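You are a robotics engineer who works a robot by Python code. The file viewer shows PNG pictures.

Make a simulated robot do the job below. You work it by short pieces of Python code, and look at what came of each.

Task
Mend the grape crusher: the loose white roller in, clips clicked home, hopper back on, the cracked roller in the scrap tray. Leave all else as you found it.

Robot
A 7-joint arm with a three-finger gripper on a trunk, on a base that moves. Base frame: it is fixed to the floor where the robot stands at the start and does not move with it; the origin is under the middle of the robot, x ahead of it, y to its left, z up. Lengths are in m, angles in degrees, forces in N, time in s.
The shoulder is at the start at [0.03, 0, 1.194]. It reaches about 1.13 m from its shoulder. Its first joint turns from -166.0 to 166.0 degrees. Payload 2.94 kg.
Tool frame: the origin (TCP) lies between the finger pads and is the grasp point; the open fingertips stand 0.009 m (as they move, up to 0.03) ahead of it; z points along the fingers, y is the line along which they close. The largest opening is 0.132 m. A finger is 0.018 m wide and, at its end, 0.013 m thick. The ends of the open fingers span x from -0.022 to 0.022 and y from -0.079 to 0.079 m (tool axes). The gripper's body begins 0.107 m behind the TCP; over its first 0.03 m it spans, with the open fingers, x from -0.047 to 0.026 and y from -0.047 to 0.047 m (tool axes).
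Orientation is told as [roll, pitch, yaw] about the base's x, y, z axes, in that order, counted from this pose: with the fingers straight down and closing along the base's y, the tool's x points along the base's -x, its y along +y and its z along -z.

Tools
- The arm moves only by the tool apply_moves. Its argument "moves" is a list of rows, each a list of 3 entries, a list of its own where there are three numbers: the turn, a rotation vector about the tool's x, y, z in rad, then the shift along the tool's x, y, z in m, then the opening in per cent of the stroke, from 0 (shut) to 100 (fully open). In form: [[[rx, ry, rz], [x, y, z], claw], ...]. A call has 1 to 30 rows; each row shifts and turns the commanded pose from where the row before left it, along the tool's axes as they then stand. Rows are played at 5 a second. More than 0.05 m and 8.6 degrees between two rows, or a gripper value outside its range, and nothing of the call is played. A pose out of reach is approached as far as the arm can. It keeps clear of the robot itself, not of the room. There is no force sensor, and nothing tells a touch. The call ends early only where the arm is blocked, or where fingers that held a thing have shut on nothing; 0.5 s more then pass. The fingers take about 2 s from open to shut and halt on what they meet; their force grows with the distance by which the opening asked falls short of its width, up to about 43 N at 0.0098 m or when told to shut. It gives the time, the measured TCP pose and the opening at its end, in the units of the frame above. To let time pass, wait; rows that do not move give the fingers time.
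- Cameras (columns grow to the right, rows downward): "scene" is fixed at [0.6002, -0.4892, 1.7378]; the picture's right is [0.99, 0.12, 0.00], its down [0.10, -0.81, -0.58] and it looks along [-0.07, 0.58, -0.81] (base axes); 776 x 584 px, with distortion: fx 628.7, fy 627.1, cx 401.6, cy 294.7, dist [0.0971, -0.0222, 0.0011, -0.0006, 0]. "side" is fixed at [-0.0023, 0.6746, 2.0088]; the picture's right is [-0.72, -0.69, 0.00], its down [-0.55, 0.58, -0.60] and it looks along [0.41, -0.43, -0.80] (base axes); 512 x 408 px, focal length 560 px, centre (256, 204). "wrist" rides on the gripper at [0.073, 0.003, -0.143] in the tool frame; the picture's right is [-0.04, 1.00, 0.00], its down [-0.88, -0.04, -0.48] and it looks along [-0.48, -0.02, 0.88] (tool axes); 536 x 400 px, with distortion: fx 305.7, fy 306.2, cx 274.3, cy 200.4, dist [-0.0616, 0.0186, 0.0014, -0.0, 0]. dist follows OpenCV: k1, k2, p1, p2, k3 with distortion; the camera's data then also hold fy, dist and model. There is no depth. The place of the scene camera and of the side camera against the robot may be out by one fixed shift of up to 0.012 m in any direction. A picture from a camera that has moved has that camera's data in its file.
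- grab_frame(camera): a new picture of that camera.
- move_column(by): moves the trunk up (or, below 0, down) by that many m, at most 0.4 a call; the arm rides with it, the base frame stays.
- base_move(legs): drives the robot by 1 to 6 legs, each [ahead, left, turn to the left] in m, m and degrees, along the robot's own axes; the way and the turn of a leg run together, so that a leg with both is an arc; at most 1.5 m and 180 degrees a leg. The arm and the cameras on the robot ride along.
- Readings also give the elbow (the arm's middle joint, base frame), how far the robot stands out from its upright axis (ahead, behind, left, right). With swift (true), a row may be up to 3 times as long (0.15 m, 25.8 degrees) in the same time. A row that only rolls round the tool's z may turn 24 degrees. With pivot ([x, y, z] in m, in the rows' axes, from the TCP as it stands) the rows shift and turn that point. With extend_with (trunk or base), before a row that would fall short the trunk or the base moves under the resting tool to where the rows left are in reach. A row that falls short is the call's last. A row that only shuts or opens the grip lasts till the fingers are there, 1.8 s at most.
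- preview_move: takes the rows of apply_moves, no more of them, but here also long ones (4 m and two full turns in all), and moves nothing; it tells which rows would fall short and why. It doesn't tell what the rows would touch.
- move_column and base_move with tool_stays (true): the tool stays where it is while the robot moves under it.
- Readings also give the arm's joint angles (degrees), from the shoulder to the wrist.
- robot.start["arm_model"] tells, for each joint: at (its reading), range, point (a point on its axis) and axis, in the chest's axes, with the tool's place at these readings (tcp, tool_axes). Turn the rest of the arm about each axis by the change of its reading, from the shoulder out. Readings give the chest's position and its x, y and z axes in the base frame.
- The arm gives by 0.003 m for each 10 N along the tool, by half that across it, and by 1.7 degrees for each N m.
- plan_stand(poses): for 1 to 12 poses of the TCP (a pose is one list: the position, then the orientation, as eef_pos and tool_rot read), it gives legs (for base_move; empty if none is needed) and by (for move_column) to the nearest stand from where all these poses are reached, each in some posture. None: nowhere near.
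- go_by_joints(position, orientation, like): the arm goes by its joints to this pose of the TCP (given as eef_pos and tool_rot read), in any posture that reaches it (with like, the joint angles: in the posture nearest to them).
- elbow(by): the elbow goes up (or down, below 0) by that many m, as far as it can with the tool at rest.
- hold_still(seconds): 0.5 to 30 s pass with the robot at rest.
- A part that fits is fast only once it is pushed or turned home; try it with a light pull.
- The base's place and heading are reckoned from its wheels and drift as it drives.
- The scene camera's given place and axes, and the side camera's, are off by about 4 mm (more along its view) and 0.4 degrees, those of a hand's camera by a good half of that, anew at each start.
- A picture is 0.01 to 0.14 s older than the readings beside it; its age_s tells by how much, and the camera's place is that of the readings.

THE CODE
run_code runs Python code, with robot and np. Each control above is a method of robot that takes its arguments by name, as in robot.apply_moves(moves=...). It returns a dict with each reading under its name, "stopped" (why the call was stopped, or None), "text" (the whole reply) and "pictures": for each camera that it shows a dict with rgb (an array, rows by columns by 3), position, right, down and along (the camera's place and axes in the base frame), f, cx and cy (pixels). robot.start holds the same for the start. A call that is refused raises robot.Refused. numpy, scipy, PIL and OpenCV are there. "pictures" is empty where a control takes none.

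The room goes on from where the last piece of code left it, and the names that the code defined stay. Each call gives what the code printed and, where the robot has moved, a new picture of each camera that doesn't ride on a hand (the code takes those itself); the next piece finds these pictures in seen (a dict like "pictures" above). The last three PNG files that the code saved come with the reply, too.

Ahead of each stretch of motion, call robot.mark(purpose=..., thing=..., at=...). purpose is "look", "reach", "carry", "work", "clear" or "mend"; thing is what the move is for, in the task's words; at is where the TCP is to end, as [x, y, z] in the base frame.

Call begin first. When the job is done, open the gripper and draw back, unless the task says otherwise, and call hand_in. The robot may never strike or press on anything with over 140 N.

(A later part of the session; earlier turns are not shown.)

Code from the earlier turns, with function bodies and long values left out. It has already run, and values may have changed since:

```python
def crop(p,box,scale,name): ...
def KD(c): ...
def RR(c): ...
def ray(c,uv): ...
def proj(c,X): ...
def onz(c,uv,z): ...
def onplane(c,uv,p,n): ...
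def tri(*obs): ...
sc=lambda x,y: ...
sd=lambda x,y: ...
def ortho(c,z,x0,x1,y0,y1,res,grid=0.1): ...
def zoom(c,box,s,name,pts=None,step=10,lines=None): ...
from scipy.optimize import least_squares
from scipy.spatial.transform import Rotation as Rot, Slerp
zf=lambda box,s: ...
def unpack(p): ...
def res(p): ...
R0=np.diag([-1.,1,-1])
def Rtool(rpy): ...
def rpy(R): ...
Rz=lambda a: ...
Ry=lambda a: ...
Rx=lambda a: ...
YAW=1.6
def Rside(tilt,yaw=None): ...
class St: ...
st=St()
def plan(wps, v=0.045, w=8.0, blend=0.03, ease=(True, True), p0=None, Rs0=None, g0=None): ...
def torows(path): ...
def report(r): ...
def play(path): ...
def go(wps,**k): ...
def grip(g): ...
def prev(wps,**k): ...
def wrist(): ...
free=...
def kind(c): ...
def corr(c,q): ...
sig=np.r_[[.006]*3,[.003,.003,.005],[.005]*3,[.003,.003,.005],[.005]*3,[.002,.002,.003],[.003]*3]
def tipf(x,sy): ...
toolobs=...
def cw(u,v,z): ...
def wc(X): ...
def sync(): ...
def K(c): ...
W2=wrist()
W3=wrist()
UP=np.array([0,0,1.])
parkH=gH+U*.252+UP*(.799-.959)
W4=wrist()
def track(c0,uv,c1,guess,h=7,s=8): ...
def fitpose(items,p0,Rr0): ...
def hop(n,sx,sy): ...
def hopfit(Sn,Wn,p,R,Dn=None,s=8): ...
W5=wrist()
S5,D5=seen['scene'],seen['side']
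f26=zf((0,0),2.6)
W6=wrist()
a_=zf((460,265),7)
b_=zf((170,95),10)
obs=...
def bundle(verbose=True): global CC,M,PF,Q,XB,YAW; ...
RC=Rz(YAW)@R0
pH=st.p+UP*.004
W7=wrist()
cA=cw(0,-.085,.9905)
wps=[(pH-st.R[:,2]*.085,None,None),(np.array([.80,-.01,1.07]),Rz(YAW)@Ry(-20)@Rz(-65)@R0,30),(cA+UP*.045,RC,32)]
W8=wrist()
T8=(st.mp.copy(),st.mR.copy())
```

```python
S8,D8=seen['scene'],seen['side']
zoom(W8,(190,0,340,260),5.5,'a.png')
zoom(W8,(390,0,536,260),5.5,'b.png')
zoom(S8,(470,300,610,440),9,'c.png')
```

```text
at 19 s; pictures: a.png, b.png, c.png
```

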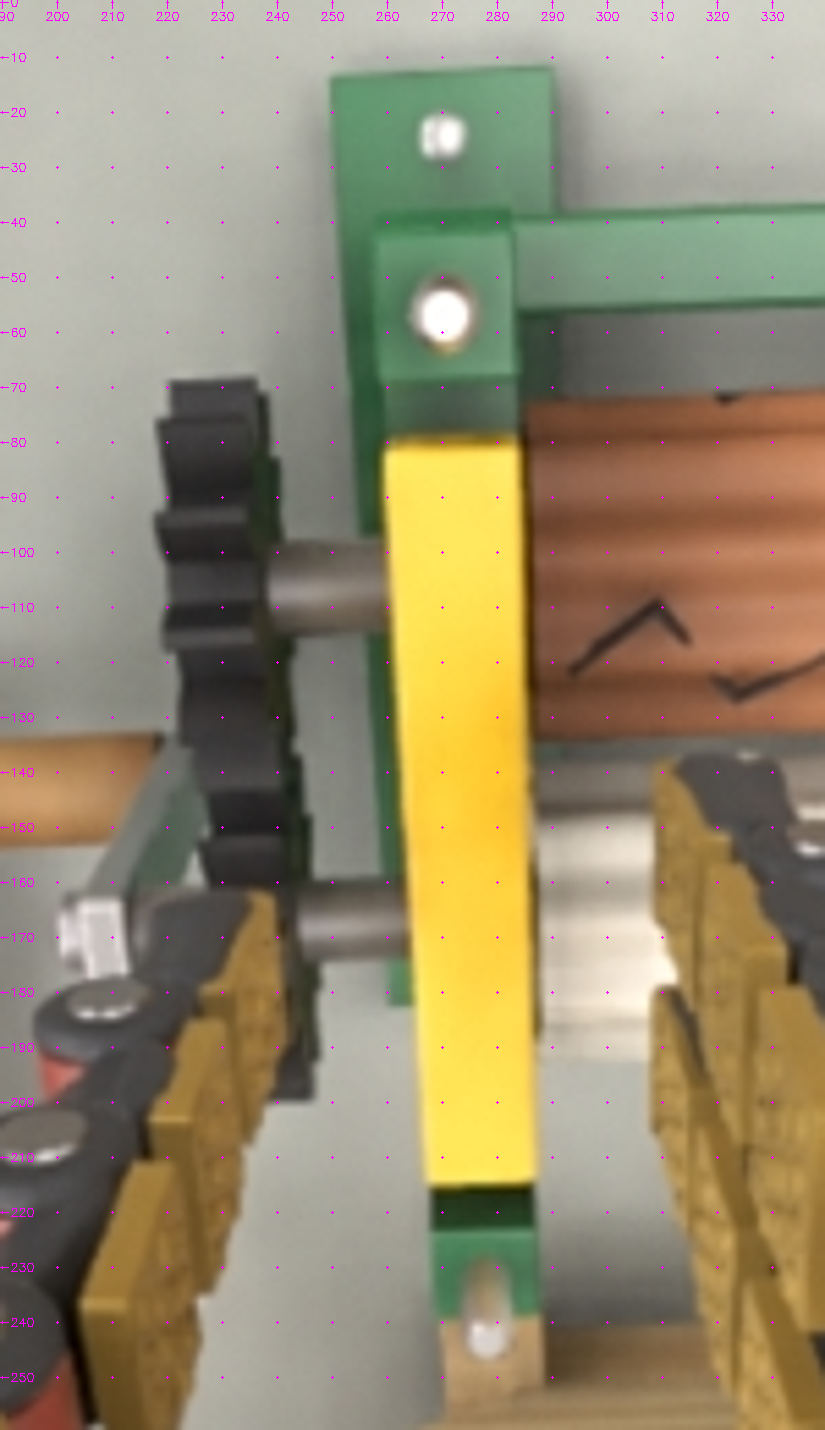

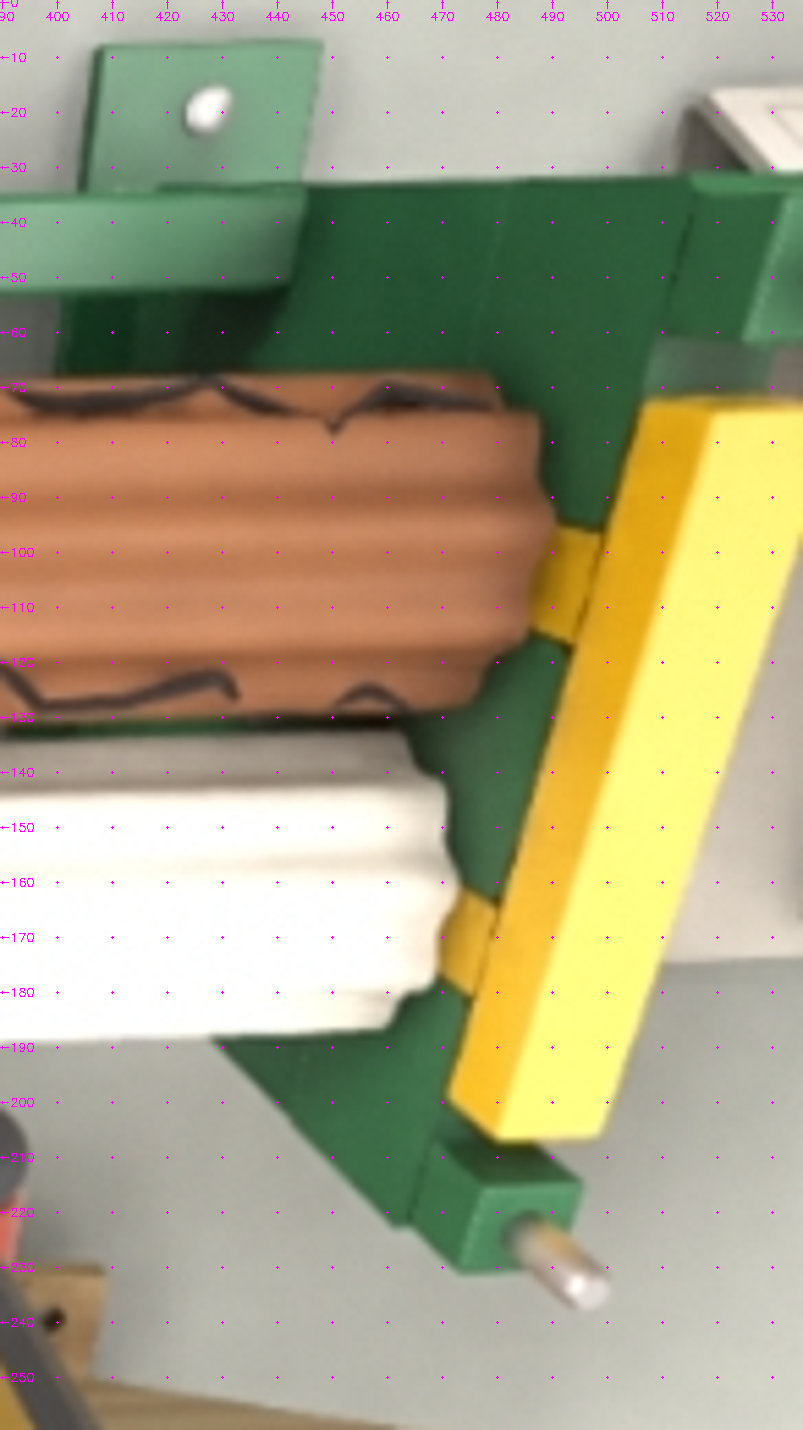

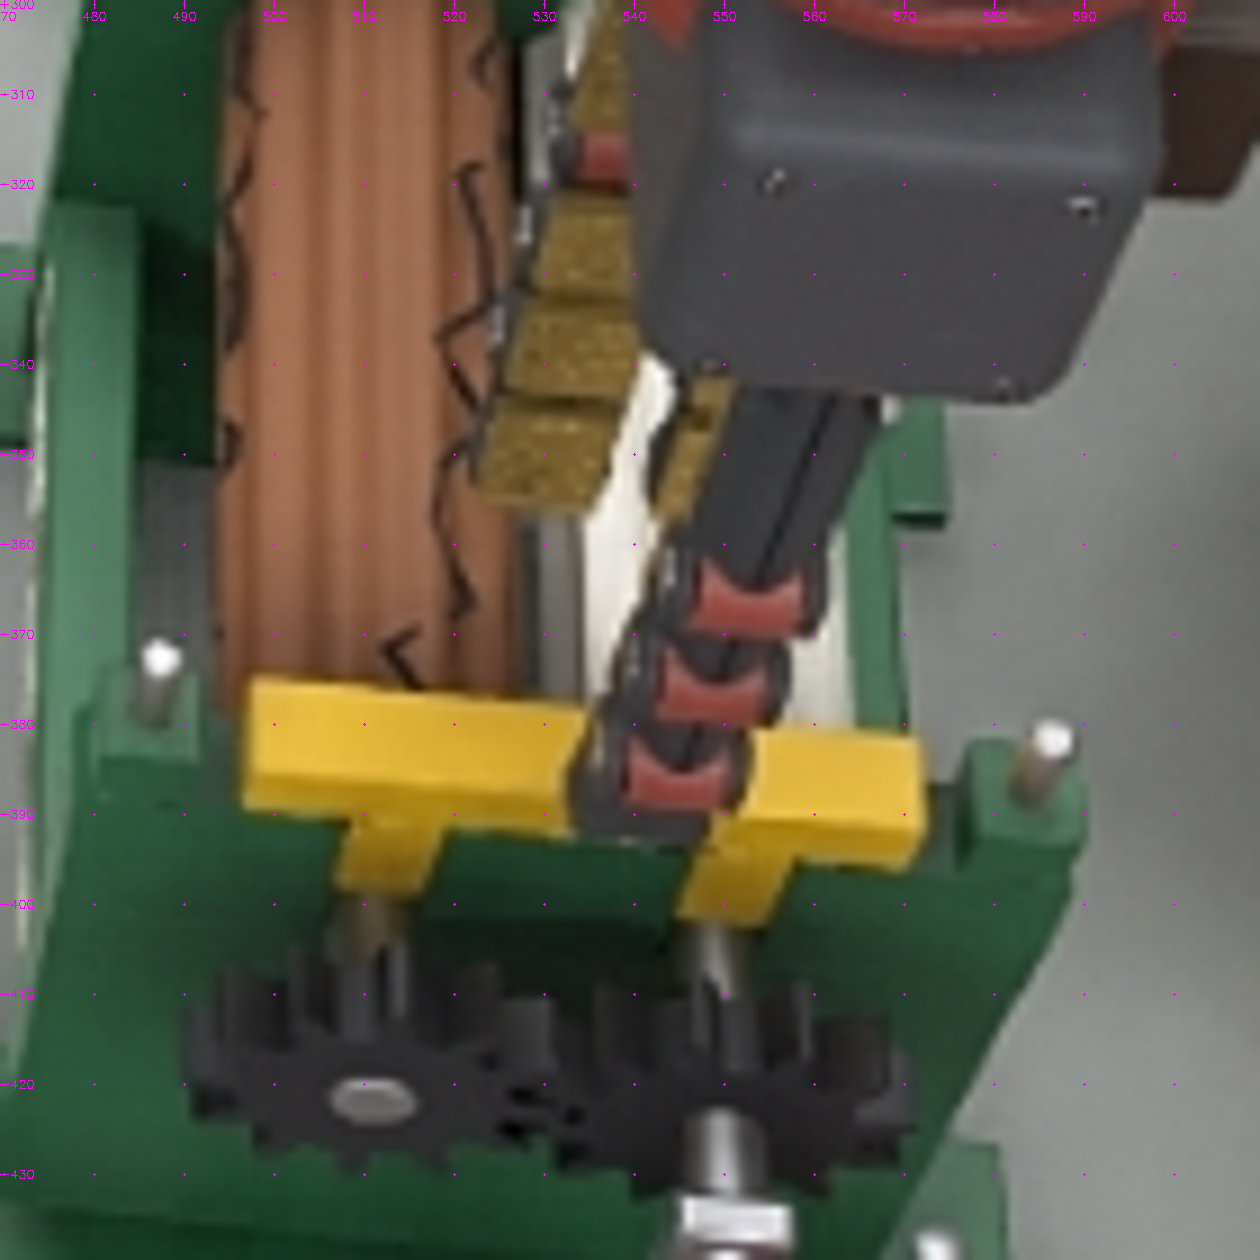

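```python
a_=zf((190,0),5.5);b_=zf((390,0),5.5);c_=zf((470,300),9)
obs+=[('bolt',-1,-1,W8,a_(442,136)),('foot',-1,-1,W8,a_(330,75)),('pin',-1,-1,W8,a_(444,315)),('pin',1,-1,W8,a_(487,1340)),
('clip',-1,-1,W8,a_(383,448)),('clipi',-1,-1,W8,a_(521,444)),('clip',1,-1,W8,a_(426,1186)),('clipi',1,-1,W8,a_(537,1182)),
('bolt',-1,1,W8,b_(209,109)),('foot',-1,1,W8,b_(324,40)),('pin',1,1,W8,b_(589,1291)),('clipi',-1,1,W8,b_(718,403)),('clipi',1,1,W8,b_(497,1139)),('clip',1,1,W8,b_(601,1136)),
('clipb',-1,1,W8,b_(644,400)),('clipb',1,1,W8,b_(447,1096)),('clipb',-1,1,S5,zf((460,265),7)(265,178))]
free+=[('shaftend',W8,f26(216,56)),('crB',W8,f26(131,104))]
toolobs+=[('tip32',tipf(.009,-1),W8,a_(277,896),*T8),('tip32',tipf(-.009,-1),W8,a_(290,1039),*T8),('tip32',tipf(.022,1),W8,a_(654,765),*T8),('tip32',tipf(-.022,1),W8,a_(651,1128),*T8),
('tip32',tipf(.022,1),S8,c_(473,502),*T8),('tip32',tipf(.0045,1),S8,c_(591,512),*T8)]
bundle()
U=Rz(YAW)[:,0];V=Rz(YAW)[:,1];RC=Rz(YAW)@R0
print('tool in crusher frame',wc(st.mp))
k=K(W8)
print('clip by W8',[wc(onz(k,a_(*q),M['clip'][2])) for q in[(383,448),(521,444),(426,1186),(537,1182)]])
print('roller end profile',[wc(onplane(k,b_(*q),cw(0,.074,0),V)) for q in[(490,373),(538,415),(557,520),(527,638),(470,705),(400,732),(445,790),(459,880),(437,980),(390,1027)]])
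print('slot',[wc(onplane(k,b_(*q),cw(0,.077,0),V)) for q in[(602,533),(571,648),(497,908),(472,1000)]])
print('gear',wc(M['gearN']),[wc(onz(k,a_(*q),M['gearN'][2])) for q in[(170,380),(257,378),(267,587),(298,918),(314,1100)]])
```

```text
Q [[ 0.0008 -0.0053  0.0005]
 [-0.0018 -0.001  -0.0047]
 [-0.001   0.0017 -0.0005]
 [-0.0007 -0.0006  0.0098]
 [-0.0011 -0.0005 -0.0038]
 [ 0.0003 -0.001   0.0006]
 [-0.0011 -0.0011 -0.0013]]
C [0.7261 0.0077 0.    ] 1.5252228429970238
[[-0.0001 -0.0003 -0.0005 -0.001   0.0027 -0.0001]
 [-0.0002  0.0005 -0.0001  0.0022  0.0003 -0.0012]
 [ 0.0001  0.      0.0005 -0.0013 -0.0023  0.0009]
 [ 0.0002  0.0001  0.      0.0014 -0.0023 -0.0002]
 [ 0.0002 -0.0007 -0.0001 -0.0009 -0.0007 -0.0009]
 [-0.0001 -0.     -0.      0.0004  0.0008  0.0008]]
bolt [0.0884 0.0851 0.8061]
clip [0.0499 0.0927 0.973 ]
clipb [0.0494 0.077  0.9603]
clipi [0.05   0.0771 0.973 ]
fl [0.0782 0.0989 0.9746]
foot [0.0997 0.1069 0.8037]
pin [0.065  0.0849 0.9899]
rim [0.1043 0.128  1.0793]
rin [0.098  0.1214 1.0793]
thr [0.0449 0.073  0.9823]
crA [ 0.6197 -0.2966  0.8481]
crB [ 0.6481 -0.296   0.8495]
gearN [ 0.7036 -0.1174  0.929 ]
hend [ 0.7581 -0.1966  0.8544]
lab1 [ 0.7643 -0.3259  0.8328]
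lab2 [ 0.7677 -0.4368  0.8322]
shaftend [ 0.6332 -0.2612  0.8457]
tip32 [0.0099 0.0207 0.0306]
tip45 [0.0096 0.0305 0.0275]
[]
sd [0.0005 0.0004 0.0018 0.0003 0.0003 0.0015]
tool in crusher frame [ 0.0006 -0.0849  1.0376]
clip by W8 [array([-0.0502, -0.092 ,  0.973 ]), array([-0.05  , -0.0759,  0.973 ]), array([ 0.0498, -0.0921,  0.973 ]), array([ 0.0498, -0.0762,  0.973 ])]
roller end profile [array([-0.0507,  0.074 ,  0.9341]), array([-0.0465,  0.074 ,  0.9466]), array([-0.0345,  0.074 ,  0.9558]), array([-0.019,  0.074,  0.956]), array([-0.0075,  0.074 ,  0.9477]), array([0.0007, 0.074 , 0.9328]), array([0.0053, 0.074 , 0.9469]), array([0.0161, 0.074 , 0.9553]), array([0.0315, 0.074 , 0.9564]), array([0.0431, 0.074 , 0.9485])]
slot [array([-0.0336,  0.077 ,  0.9608]), array([-0.0188,  0.077 ,  0.961 ]), array([0.0184, 0.077 , 0.9608]), array([0.0328, 0.077 , 0.961 ])]
gear [-0.0258 -0.1245  0.929 ] [array([-0.0555, -0.123 ,  0.929 ]), array([-0.0551, -0.1109,  0.929 ]), array([-0.0265, -0.1121,  0.929 ]), array([ 0.0255, -0.1121,  0.929 ]), array([ 0.0584, -0.1122,  0.929 ])]
at 19 s; pictures: none, as the robot has not moved
```

```python
sync()
cA=cw(0,-.0845,.9925)
robot.mark(purpose='reach',thing='clip',at=cA.tolist())
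go([(cA,RC,22)],v=.02);grip(0)
W9=wrist(); zoom(W9,(0,0,536,400),2.6,'a.png',step=20);T9=(st.mp.copy(),st.mR.copy())
S9=robot.grab_frame(camera='scene')['pictures']['scene'];zoom(S9,(470,330,610,440),9,'b.png')
D9=robot.grab_frame(camera='side')['pictures']['side'];zoom(D9,(210,80,290,150),14,'c.png')
```

```text
t 20.2 pos [0.7278, -0.0765, 0.9913] err mm [-0.5  0.3 -1.2] rot err [-0.31  0.29 -0.22] open 0.0294 stop None J [6.2, 36.2, 17.4, 72.4, -0.4, 53.9, -7.4]
t 21.3 pos [0.7279, -0.0766, 0.9913] err mm [-0.4  0.2 -1.2] rot err [-0.2  -0.11 -0.13] open 0.016 stop None J [6.3, 36.0, 17.5, 72.7, -0.3, 53.3, -7.5]
at 21 s; pictures: scene, side, a.png, b.png, c.png
```

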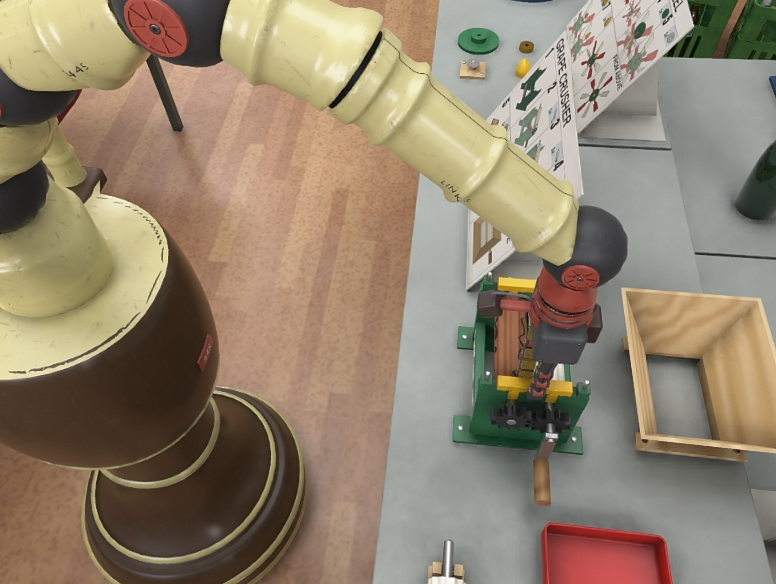

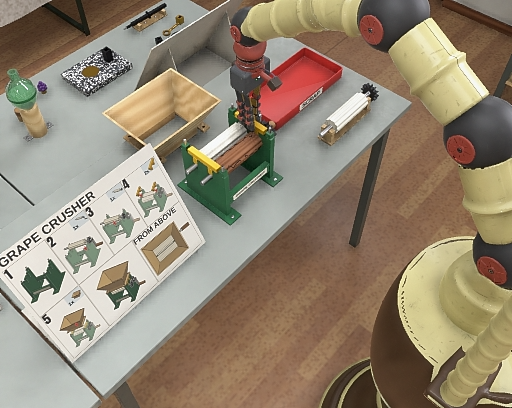

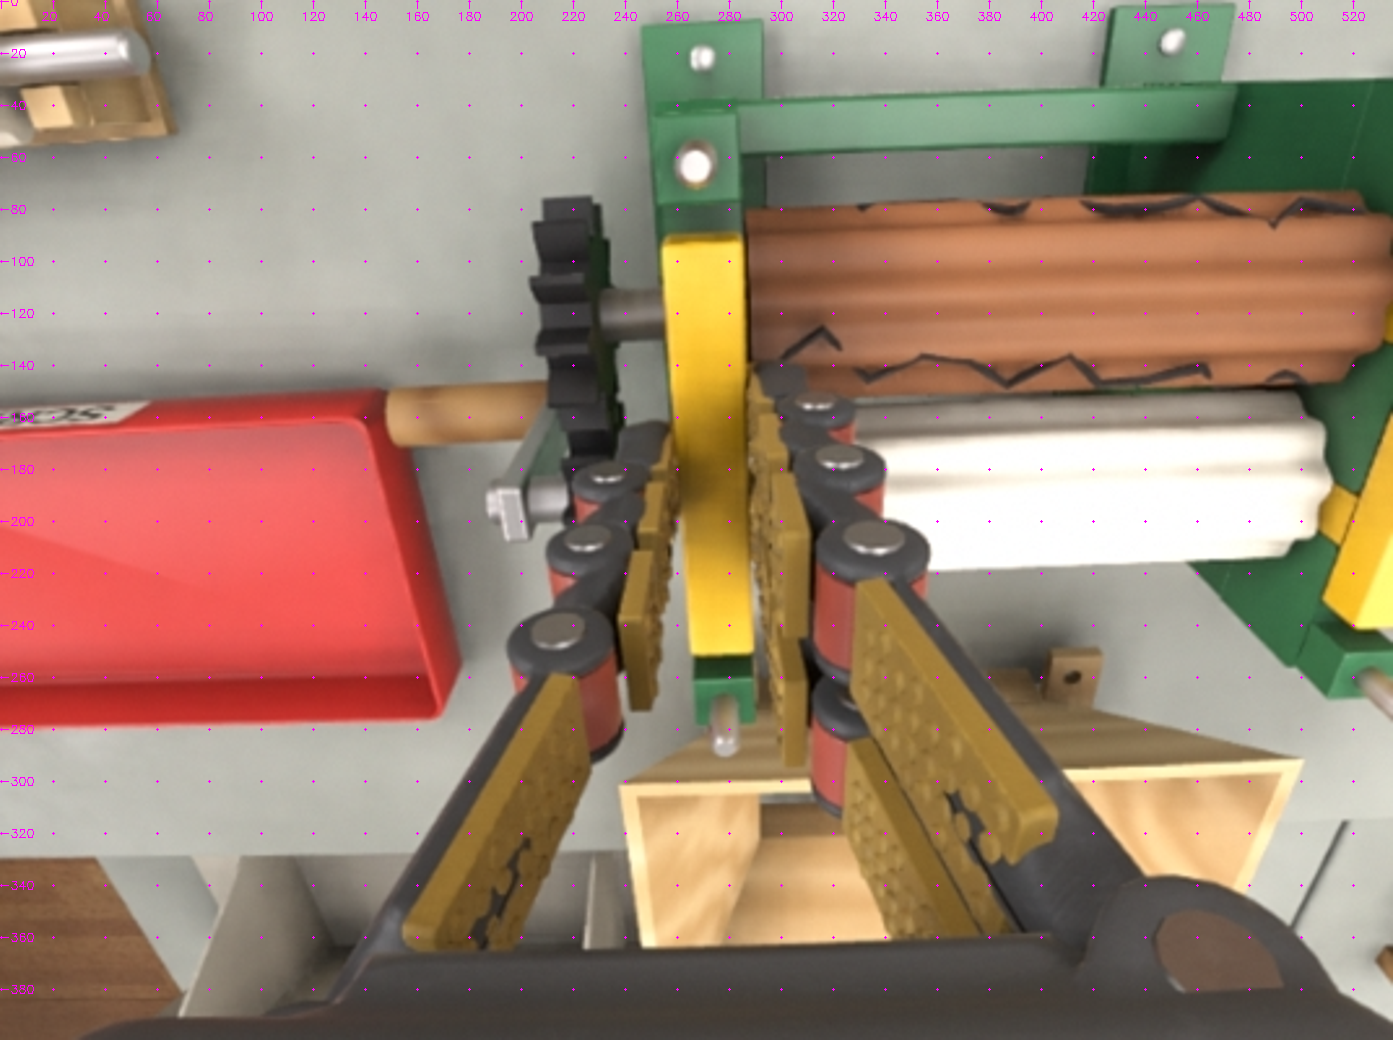

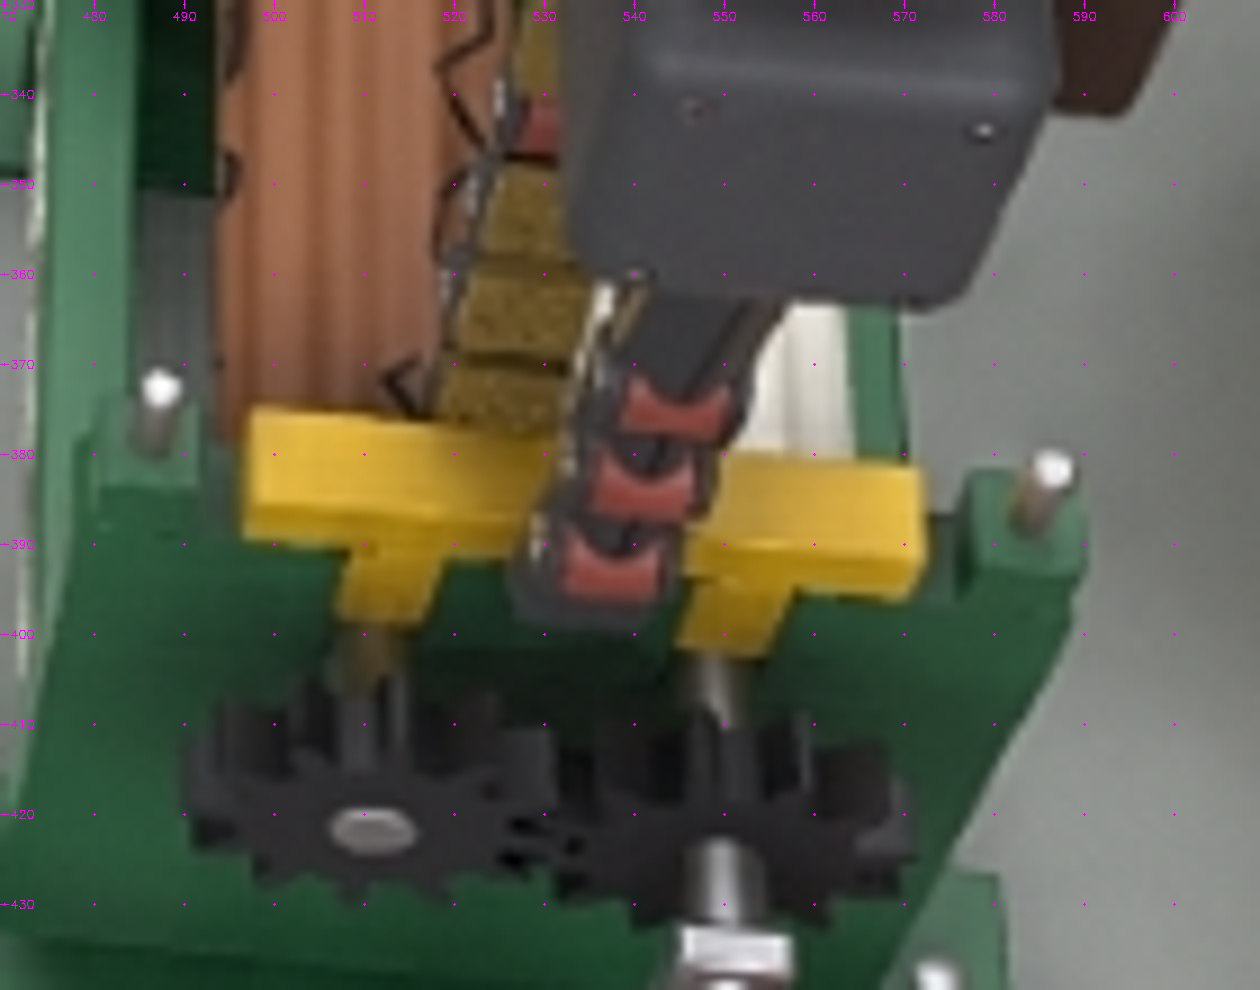

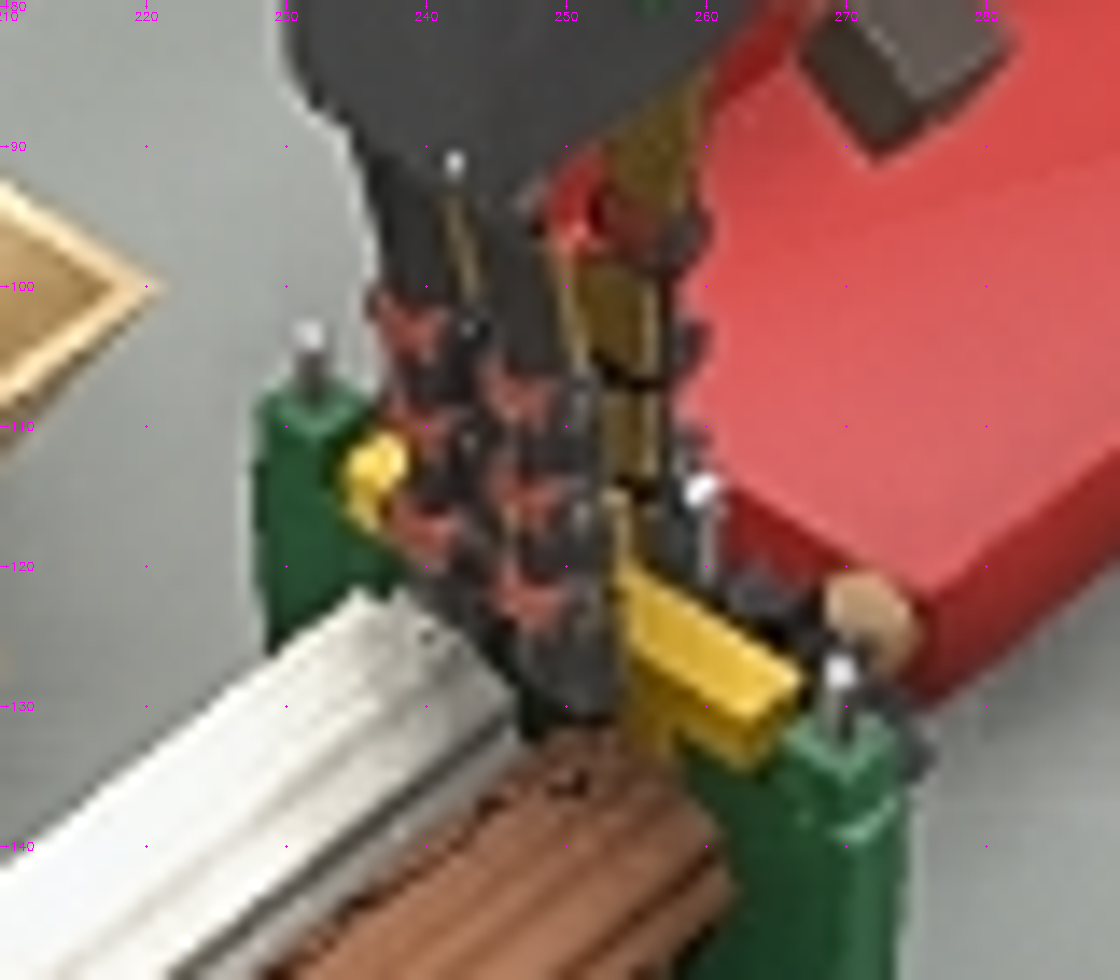

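```python
cAcmd=(st.p.copy(),st.R.copy())
robot.mark(purpose='work',thing='clip',at=(cA+UP*.045).tolist())
go([(cA+UP*.018,None,None,.005),(cA+UP*.045,None,None,.015)])
W10=wrist(); zoom(W10,(0,0,536,400),2,'a.png',step=20);T10=(st.mp.copy(),st.mR.copy())
S10=robot.grab_frame(camera='scene')['pictures']['scene'];zoom(S10,(470,330,610,440),9,'b.png')
D10=robot.grab_frame(camera='side')['pictures']['side'];zoom(D10,(210,80,290,150),14,'c.png')
```

```text
t 23.2 pos [0.7282, -0.0768, 1.0352] err mm [-0.1 -0.  -2.3] rot err [-0.19 -0.21 -0.13] open 0.016 stop None J [6.3, 33.7, 15.9, 72.4, -0.3, 57.4, -7.5]
at 23 s; pictures: scene, side, a.png, b.png, c.png
```

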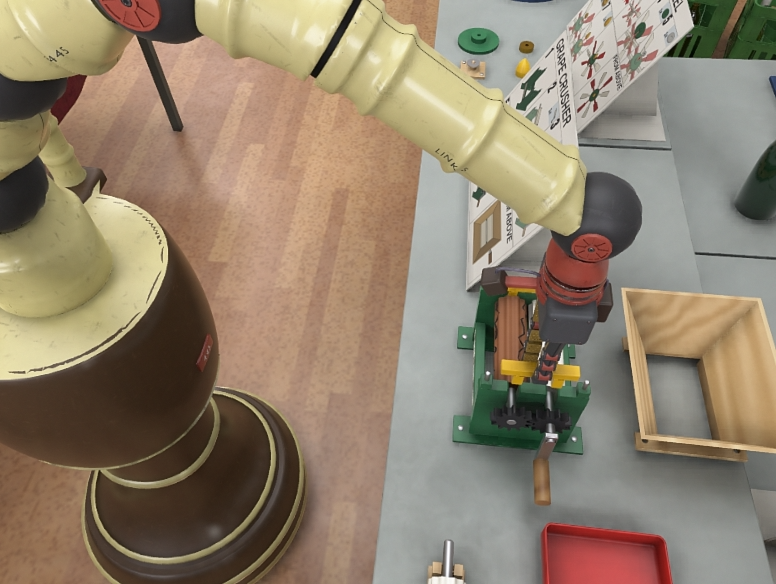

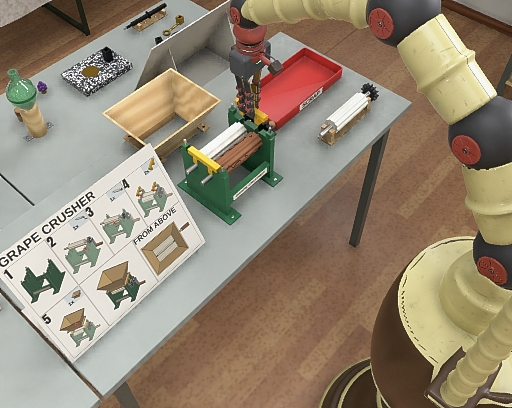

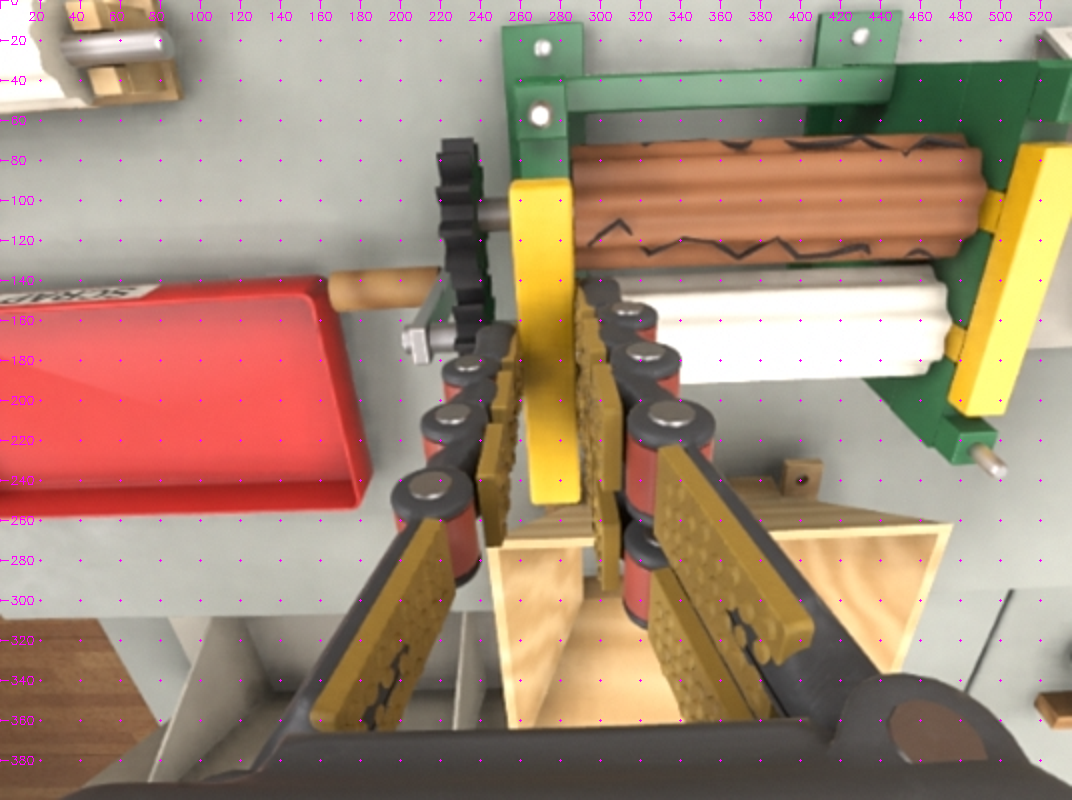

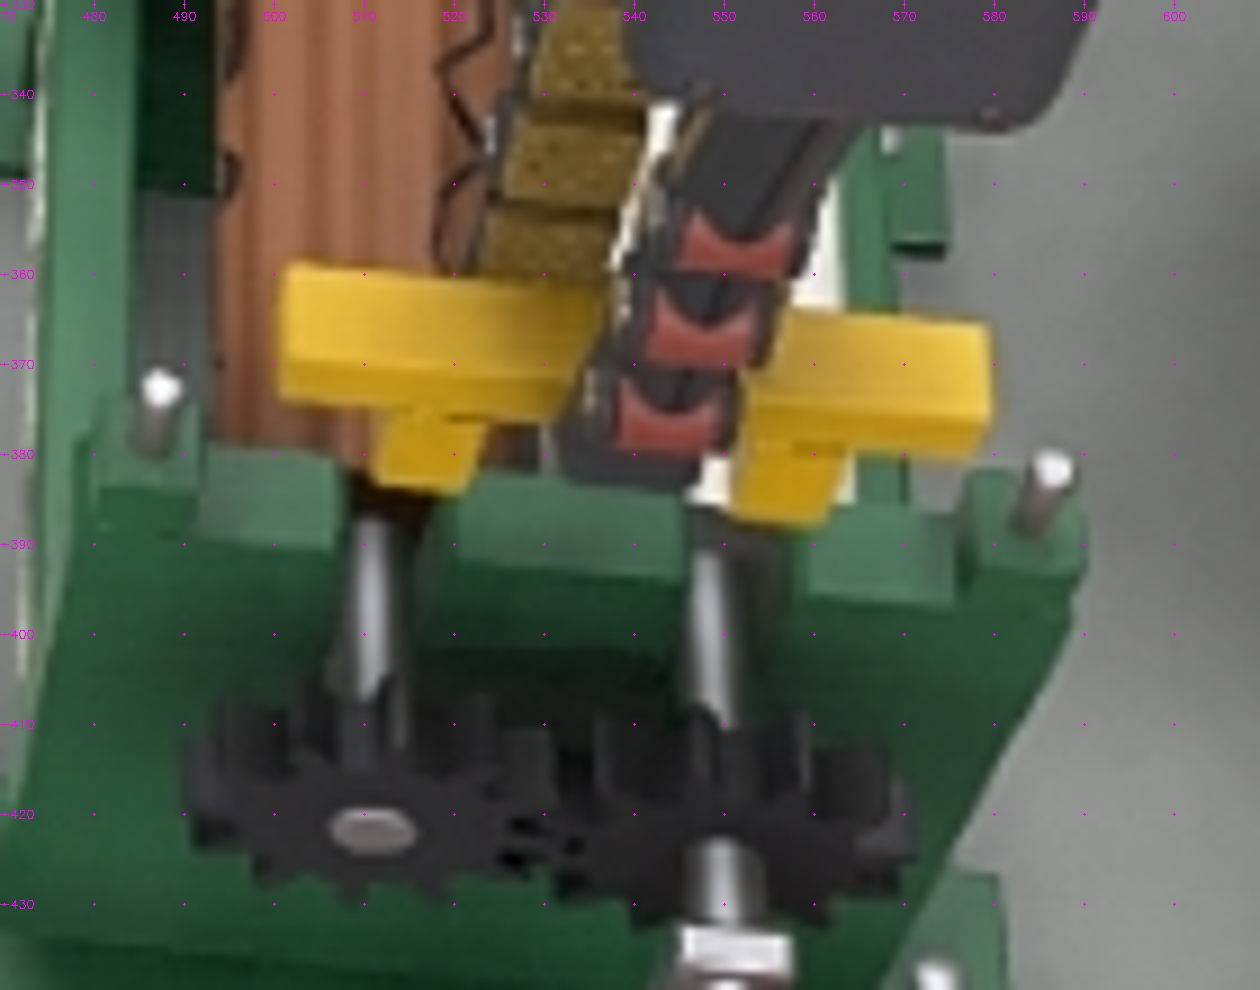

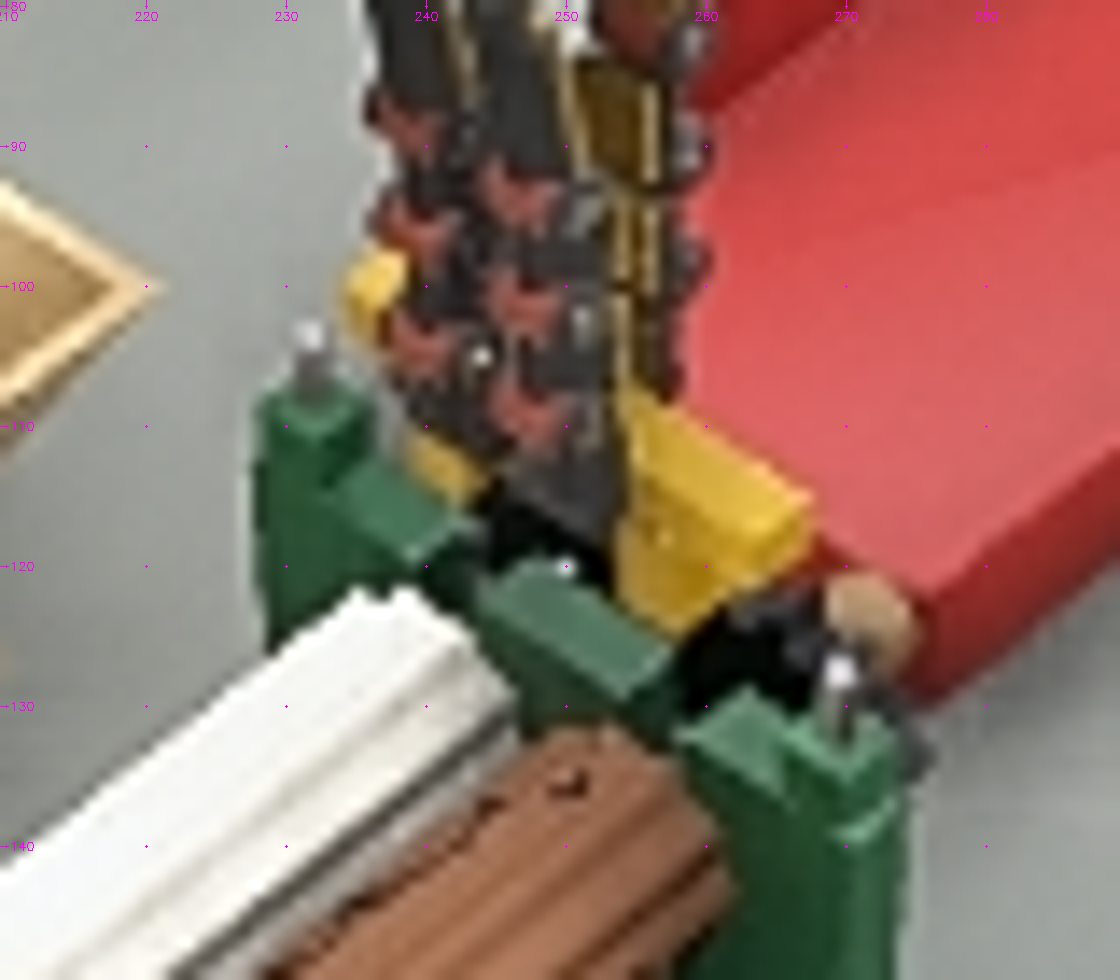

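```python
c_=zf((470,330),9)
lb=[wc(onplane(K(S9),c_(*q),cw(0,-.0927,0),V)) for q in[(334,618),(423,625),(676,649),(769,657),(243,535),(908,600),(248,503),(925,560)]]
print(lb)
legz=np.mean([a[2] for a in lb[:4]]);print(legz)
TZ=.8
parkA=np.array([.60,-.18,TZ+(T9[0][2]-legz)])
sync()
robot.mark(purpose='carry',thing='clip',at=parkA.tolist())
go([(st.p+[-.02,-.045,.012],RC,None),(np.r_[parkA[:2],1.0],None,None),(parkA+UP*.018,None,None,.035),(parkA+UP*.002,None,None,.007)],blend=.04)
W11=wrist(); zoom(W11,(0,0,536,400),2,'a.png',step=20);T11=(st.mp.copy(),st.mR.copy())
S11=robot.grab_frame(camera='scene')['pictures']['scene'];zoom(S11,(370,420,510,530),9,'b.png')
D11=robot.grab_frame(camera='side')['pictures']['side'];zoom(D11,(270,115,350,185),14,'c.png')
```

```text
[array([-0.0327, -0.0927,  0.9361]), array([-0.0191, -0.0927,  0.9365]), array([ 0.0197, -0.0927,  0.9363]), array([ 0.0337, -0.0927,  0.9365]), array([-0.0497, -0.0927,  0.9609]), array([ 0.0499, -0.0927,  0.9595]), array([-0.0502, -0.0927,  0.9714]), array([ 0.0497, -0.0927,  0.9728])]
0.9363547326624029
t 26.5 pos [0.5984, -0.179, 0.8579] err mm [-1.6  1.   1. ] rot err [ 0.09  0.4  -0.13] open 0.016 stop None J [17.6, 31.8, 29.3, 86.1, 0.1, 32.9, -19.1]
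at 27 s; pictures: scene, side, a.png, b.png, c.png
```

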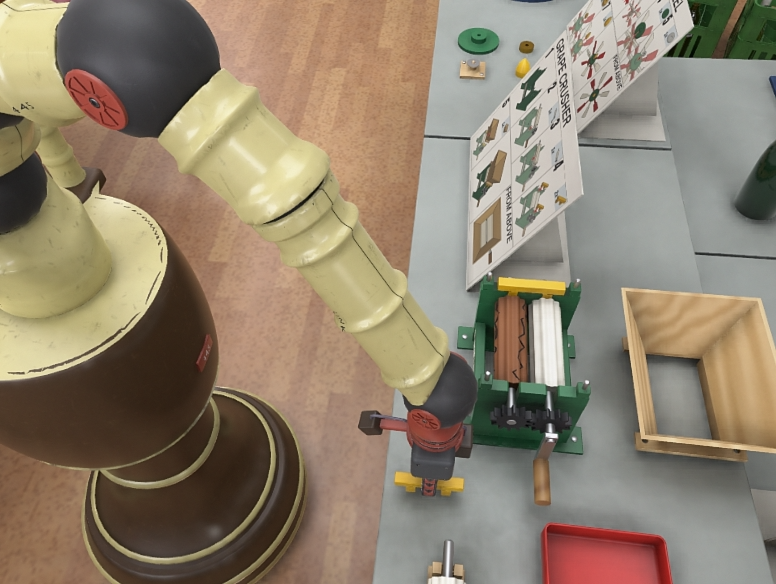

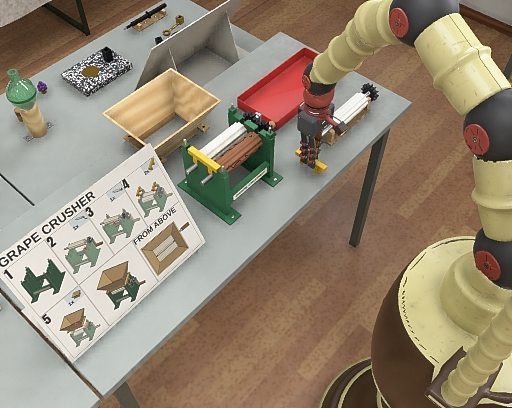

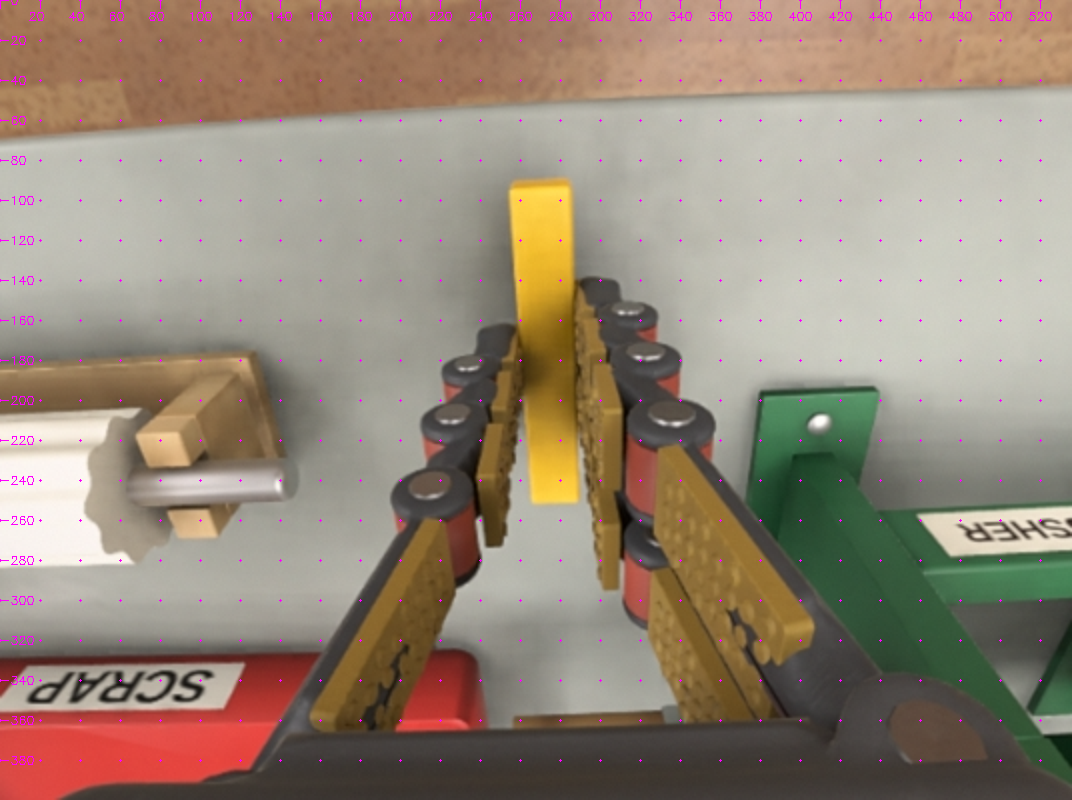

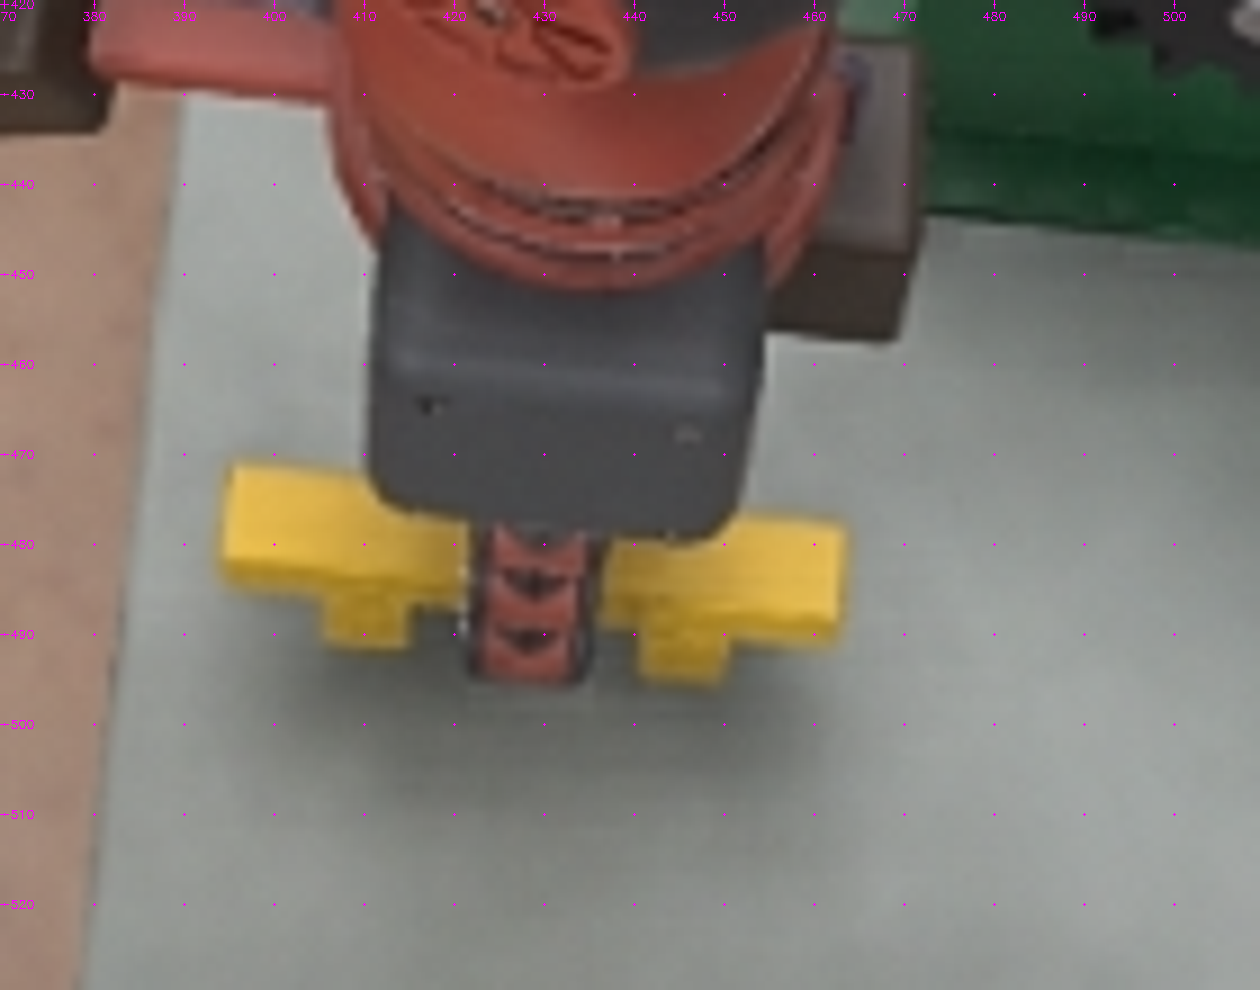

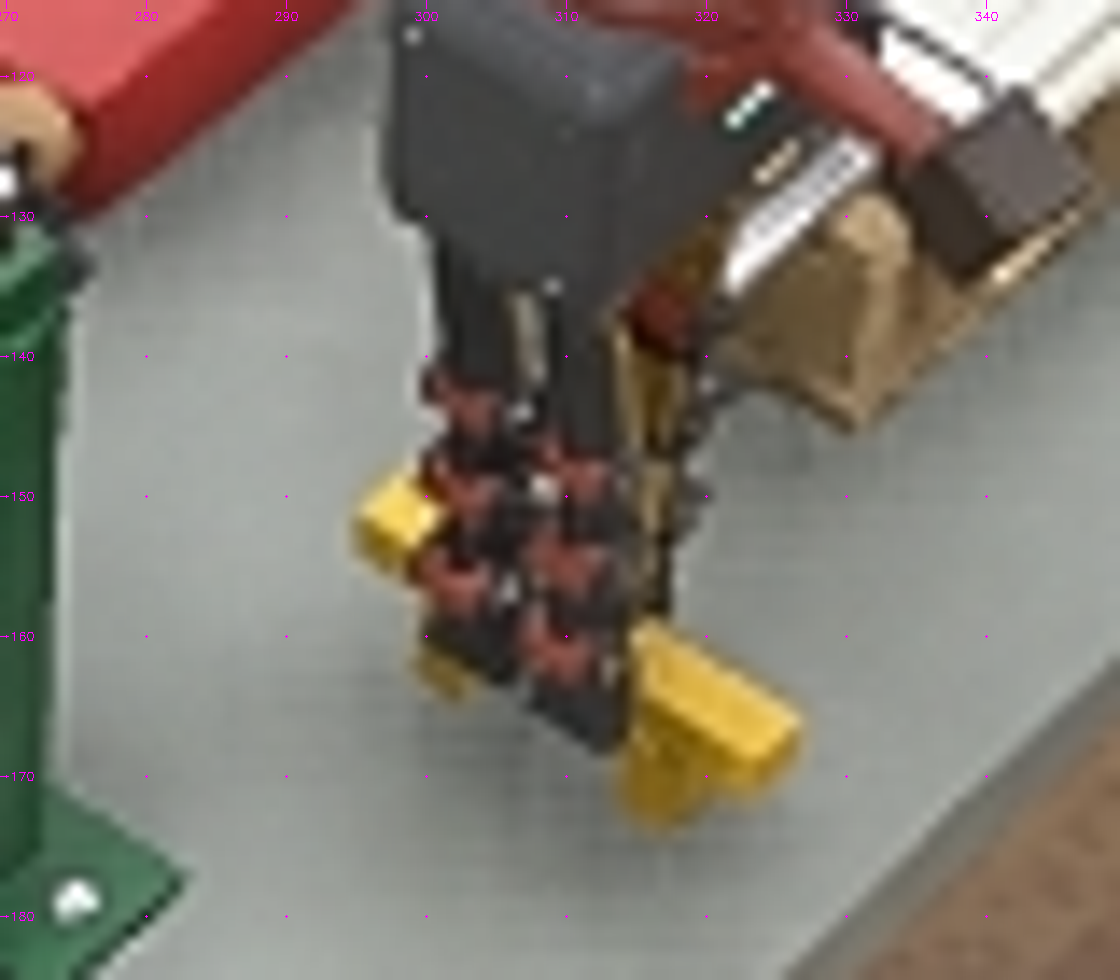

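```python
go([(parkA-UP*.0015,None,None,.004)])
T11b=(st.mp.copy(),st.mR.copy())
zoom(W11,(0,160,160,300),8,'a.png')
zoom(S11,(470,265,610,445),7,'b.png')
```

```text
t 27.3 pos [0.5988, -0.1794, 0.8544] err mm [-1.2  0.6  1. ] rot err [ 0.19  0.31 -0.13] open 0.016 stop None J [17.6, 33.1, 27.5, 87.3, 0.1, 32.1, -19.1]
at 27 s; pictures: scene, side, a.png, b.png
```

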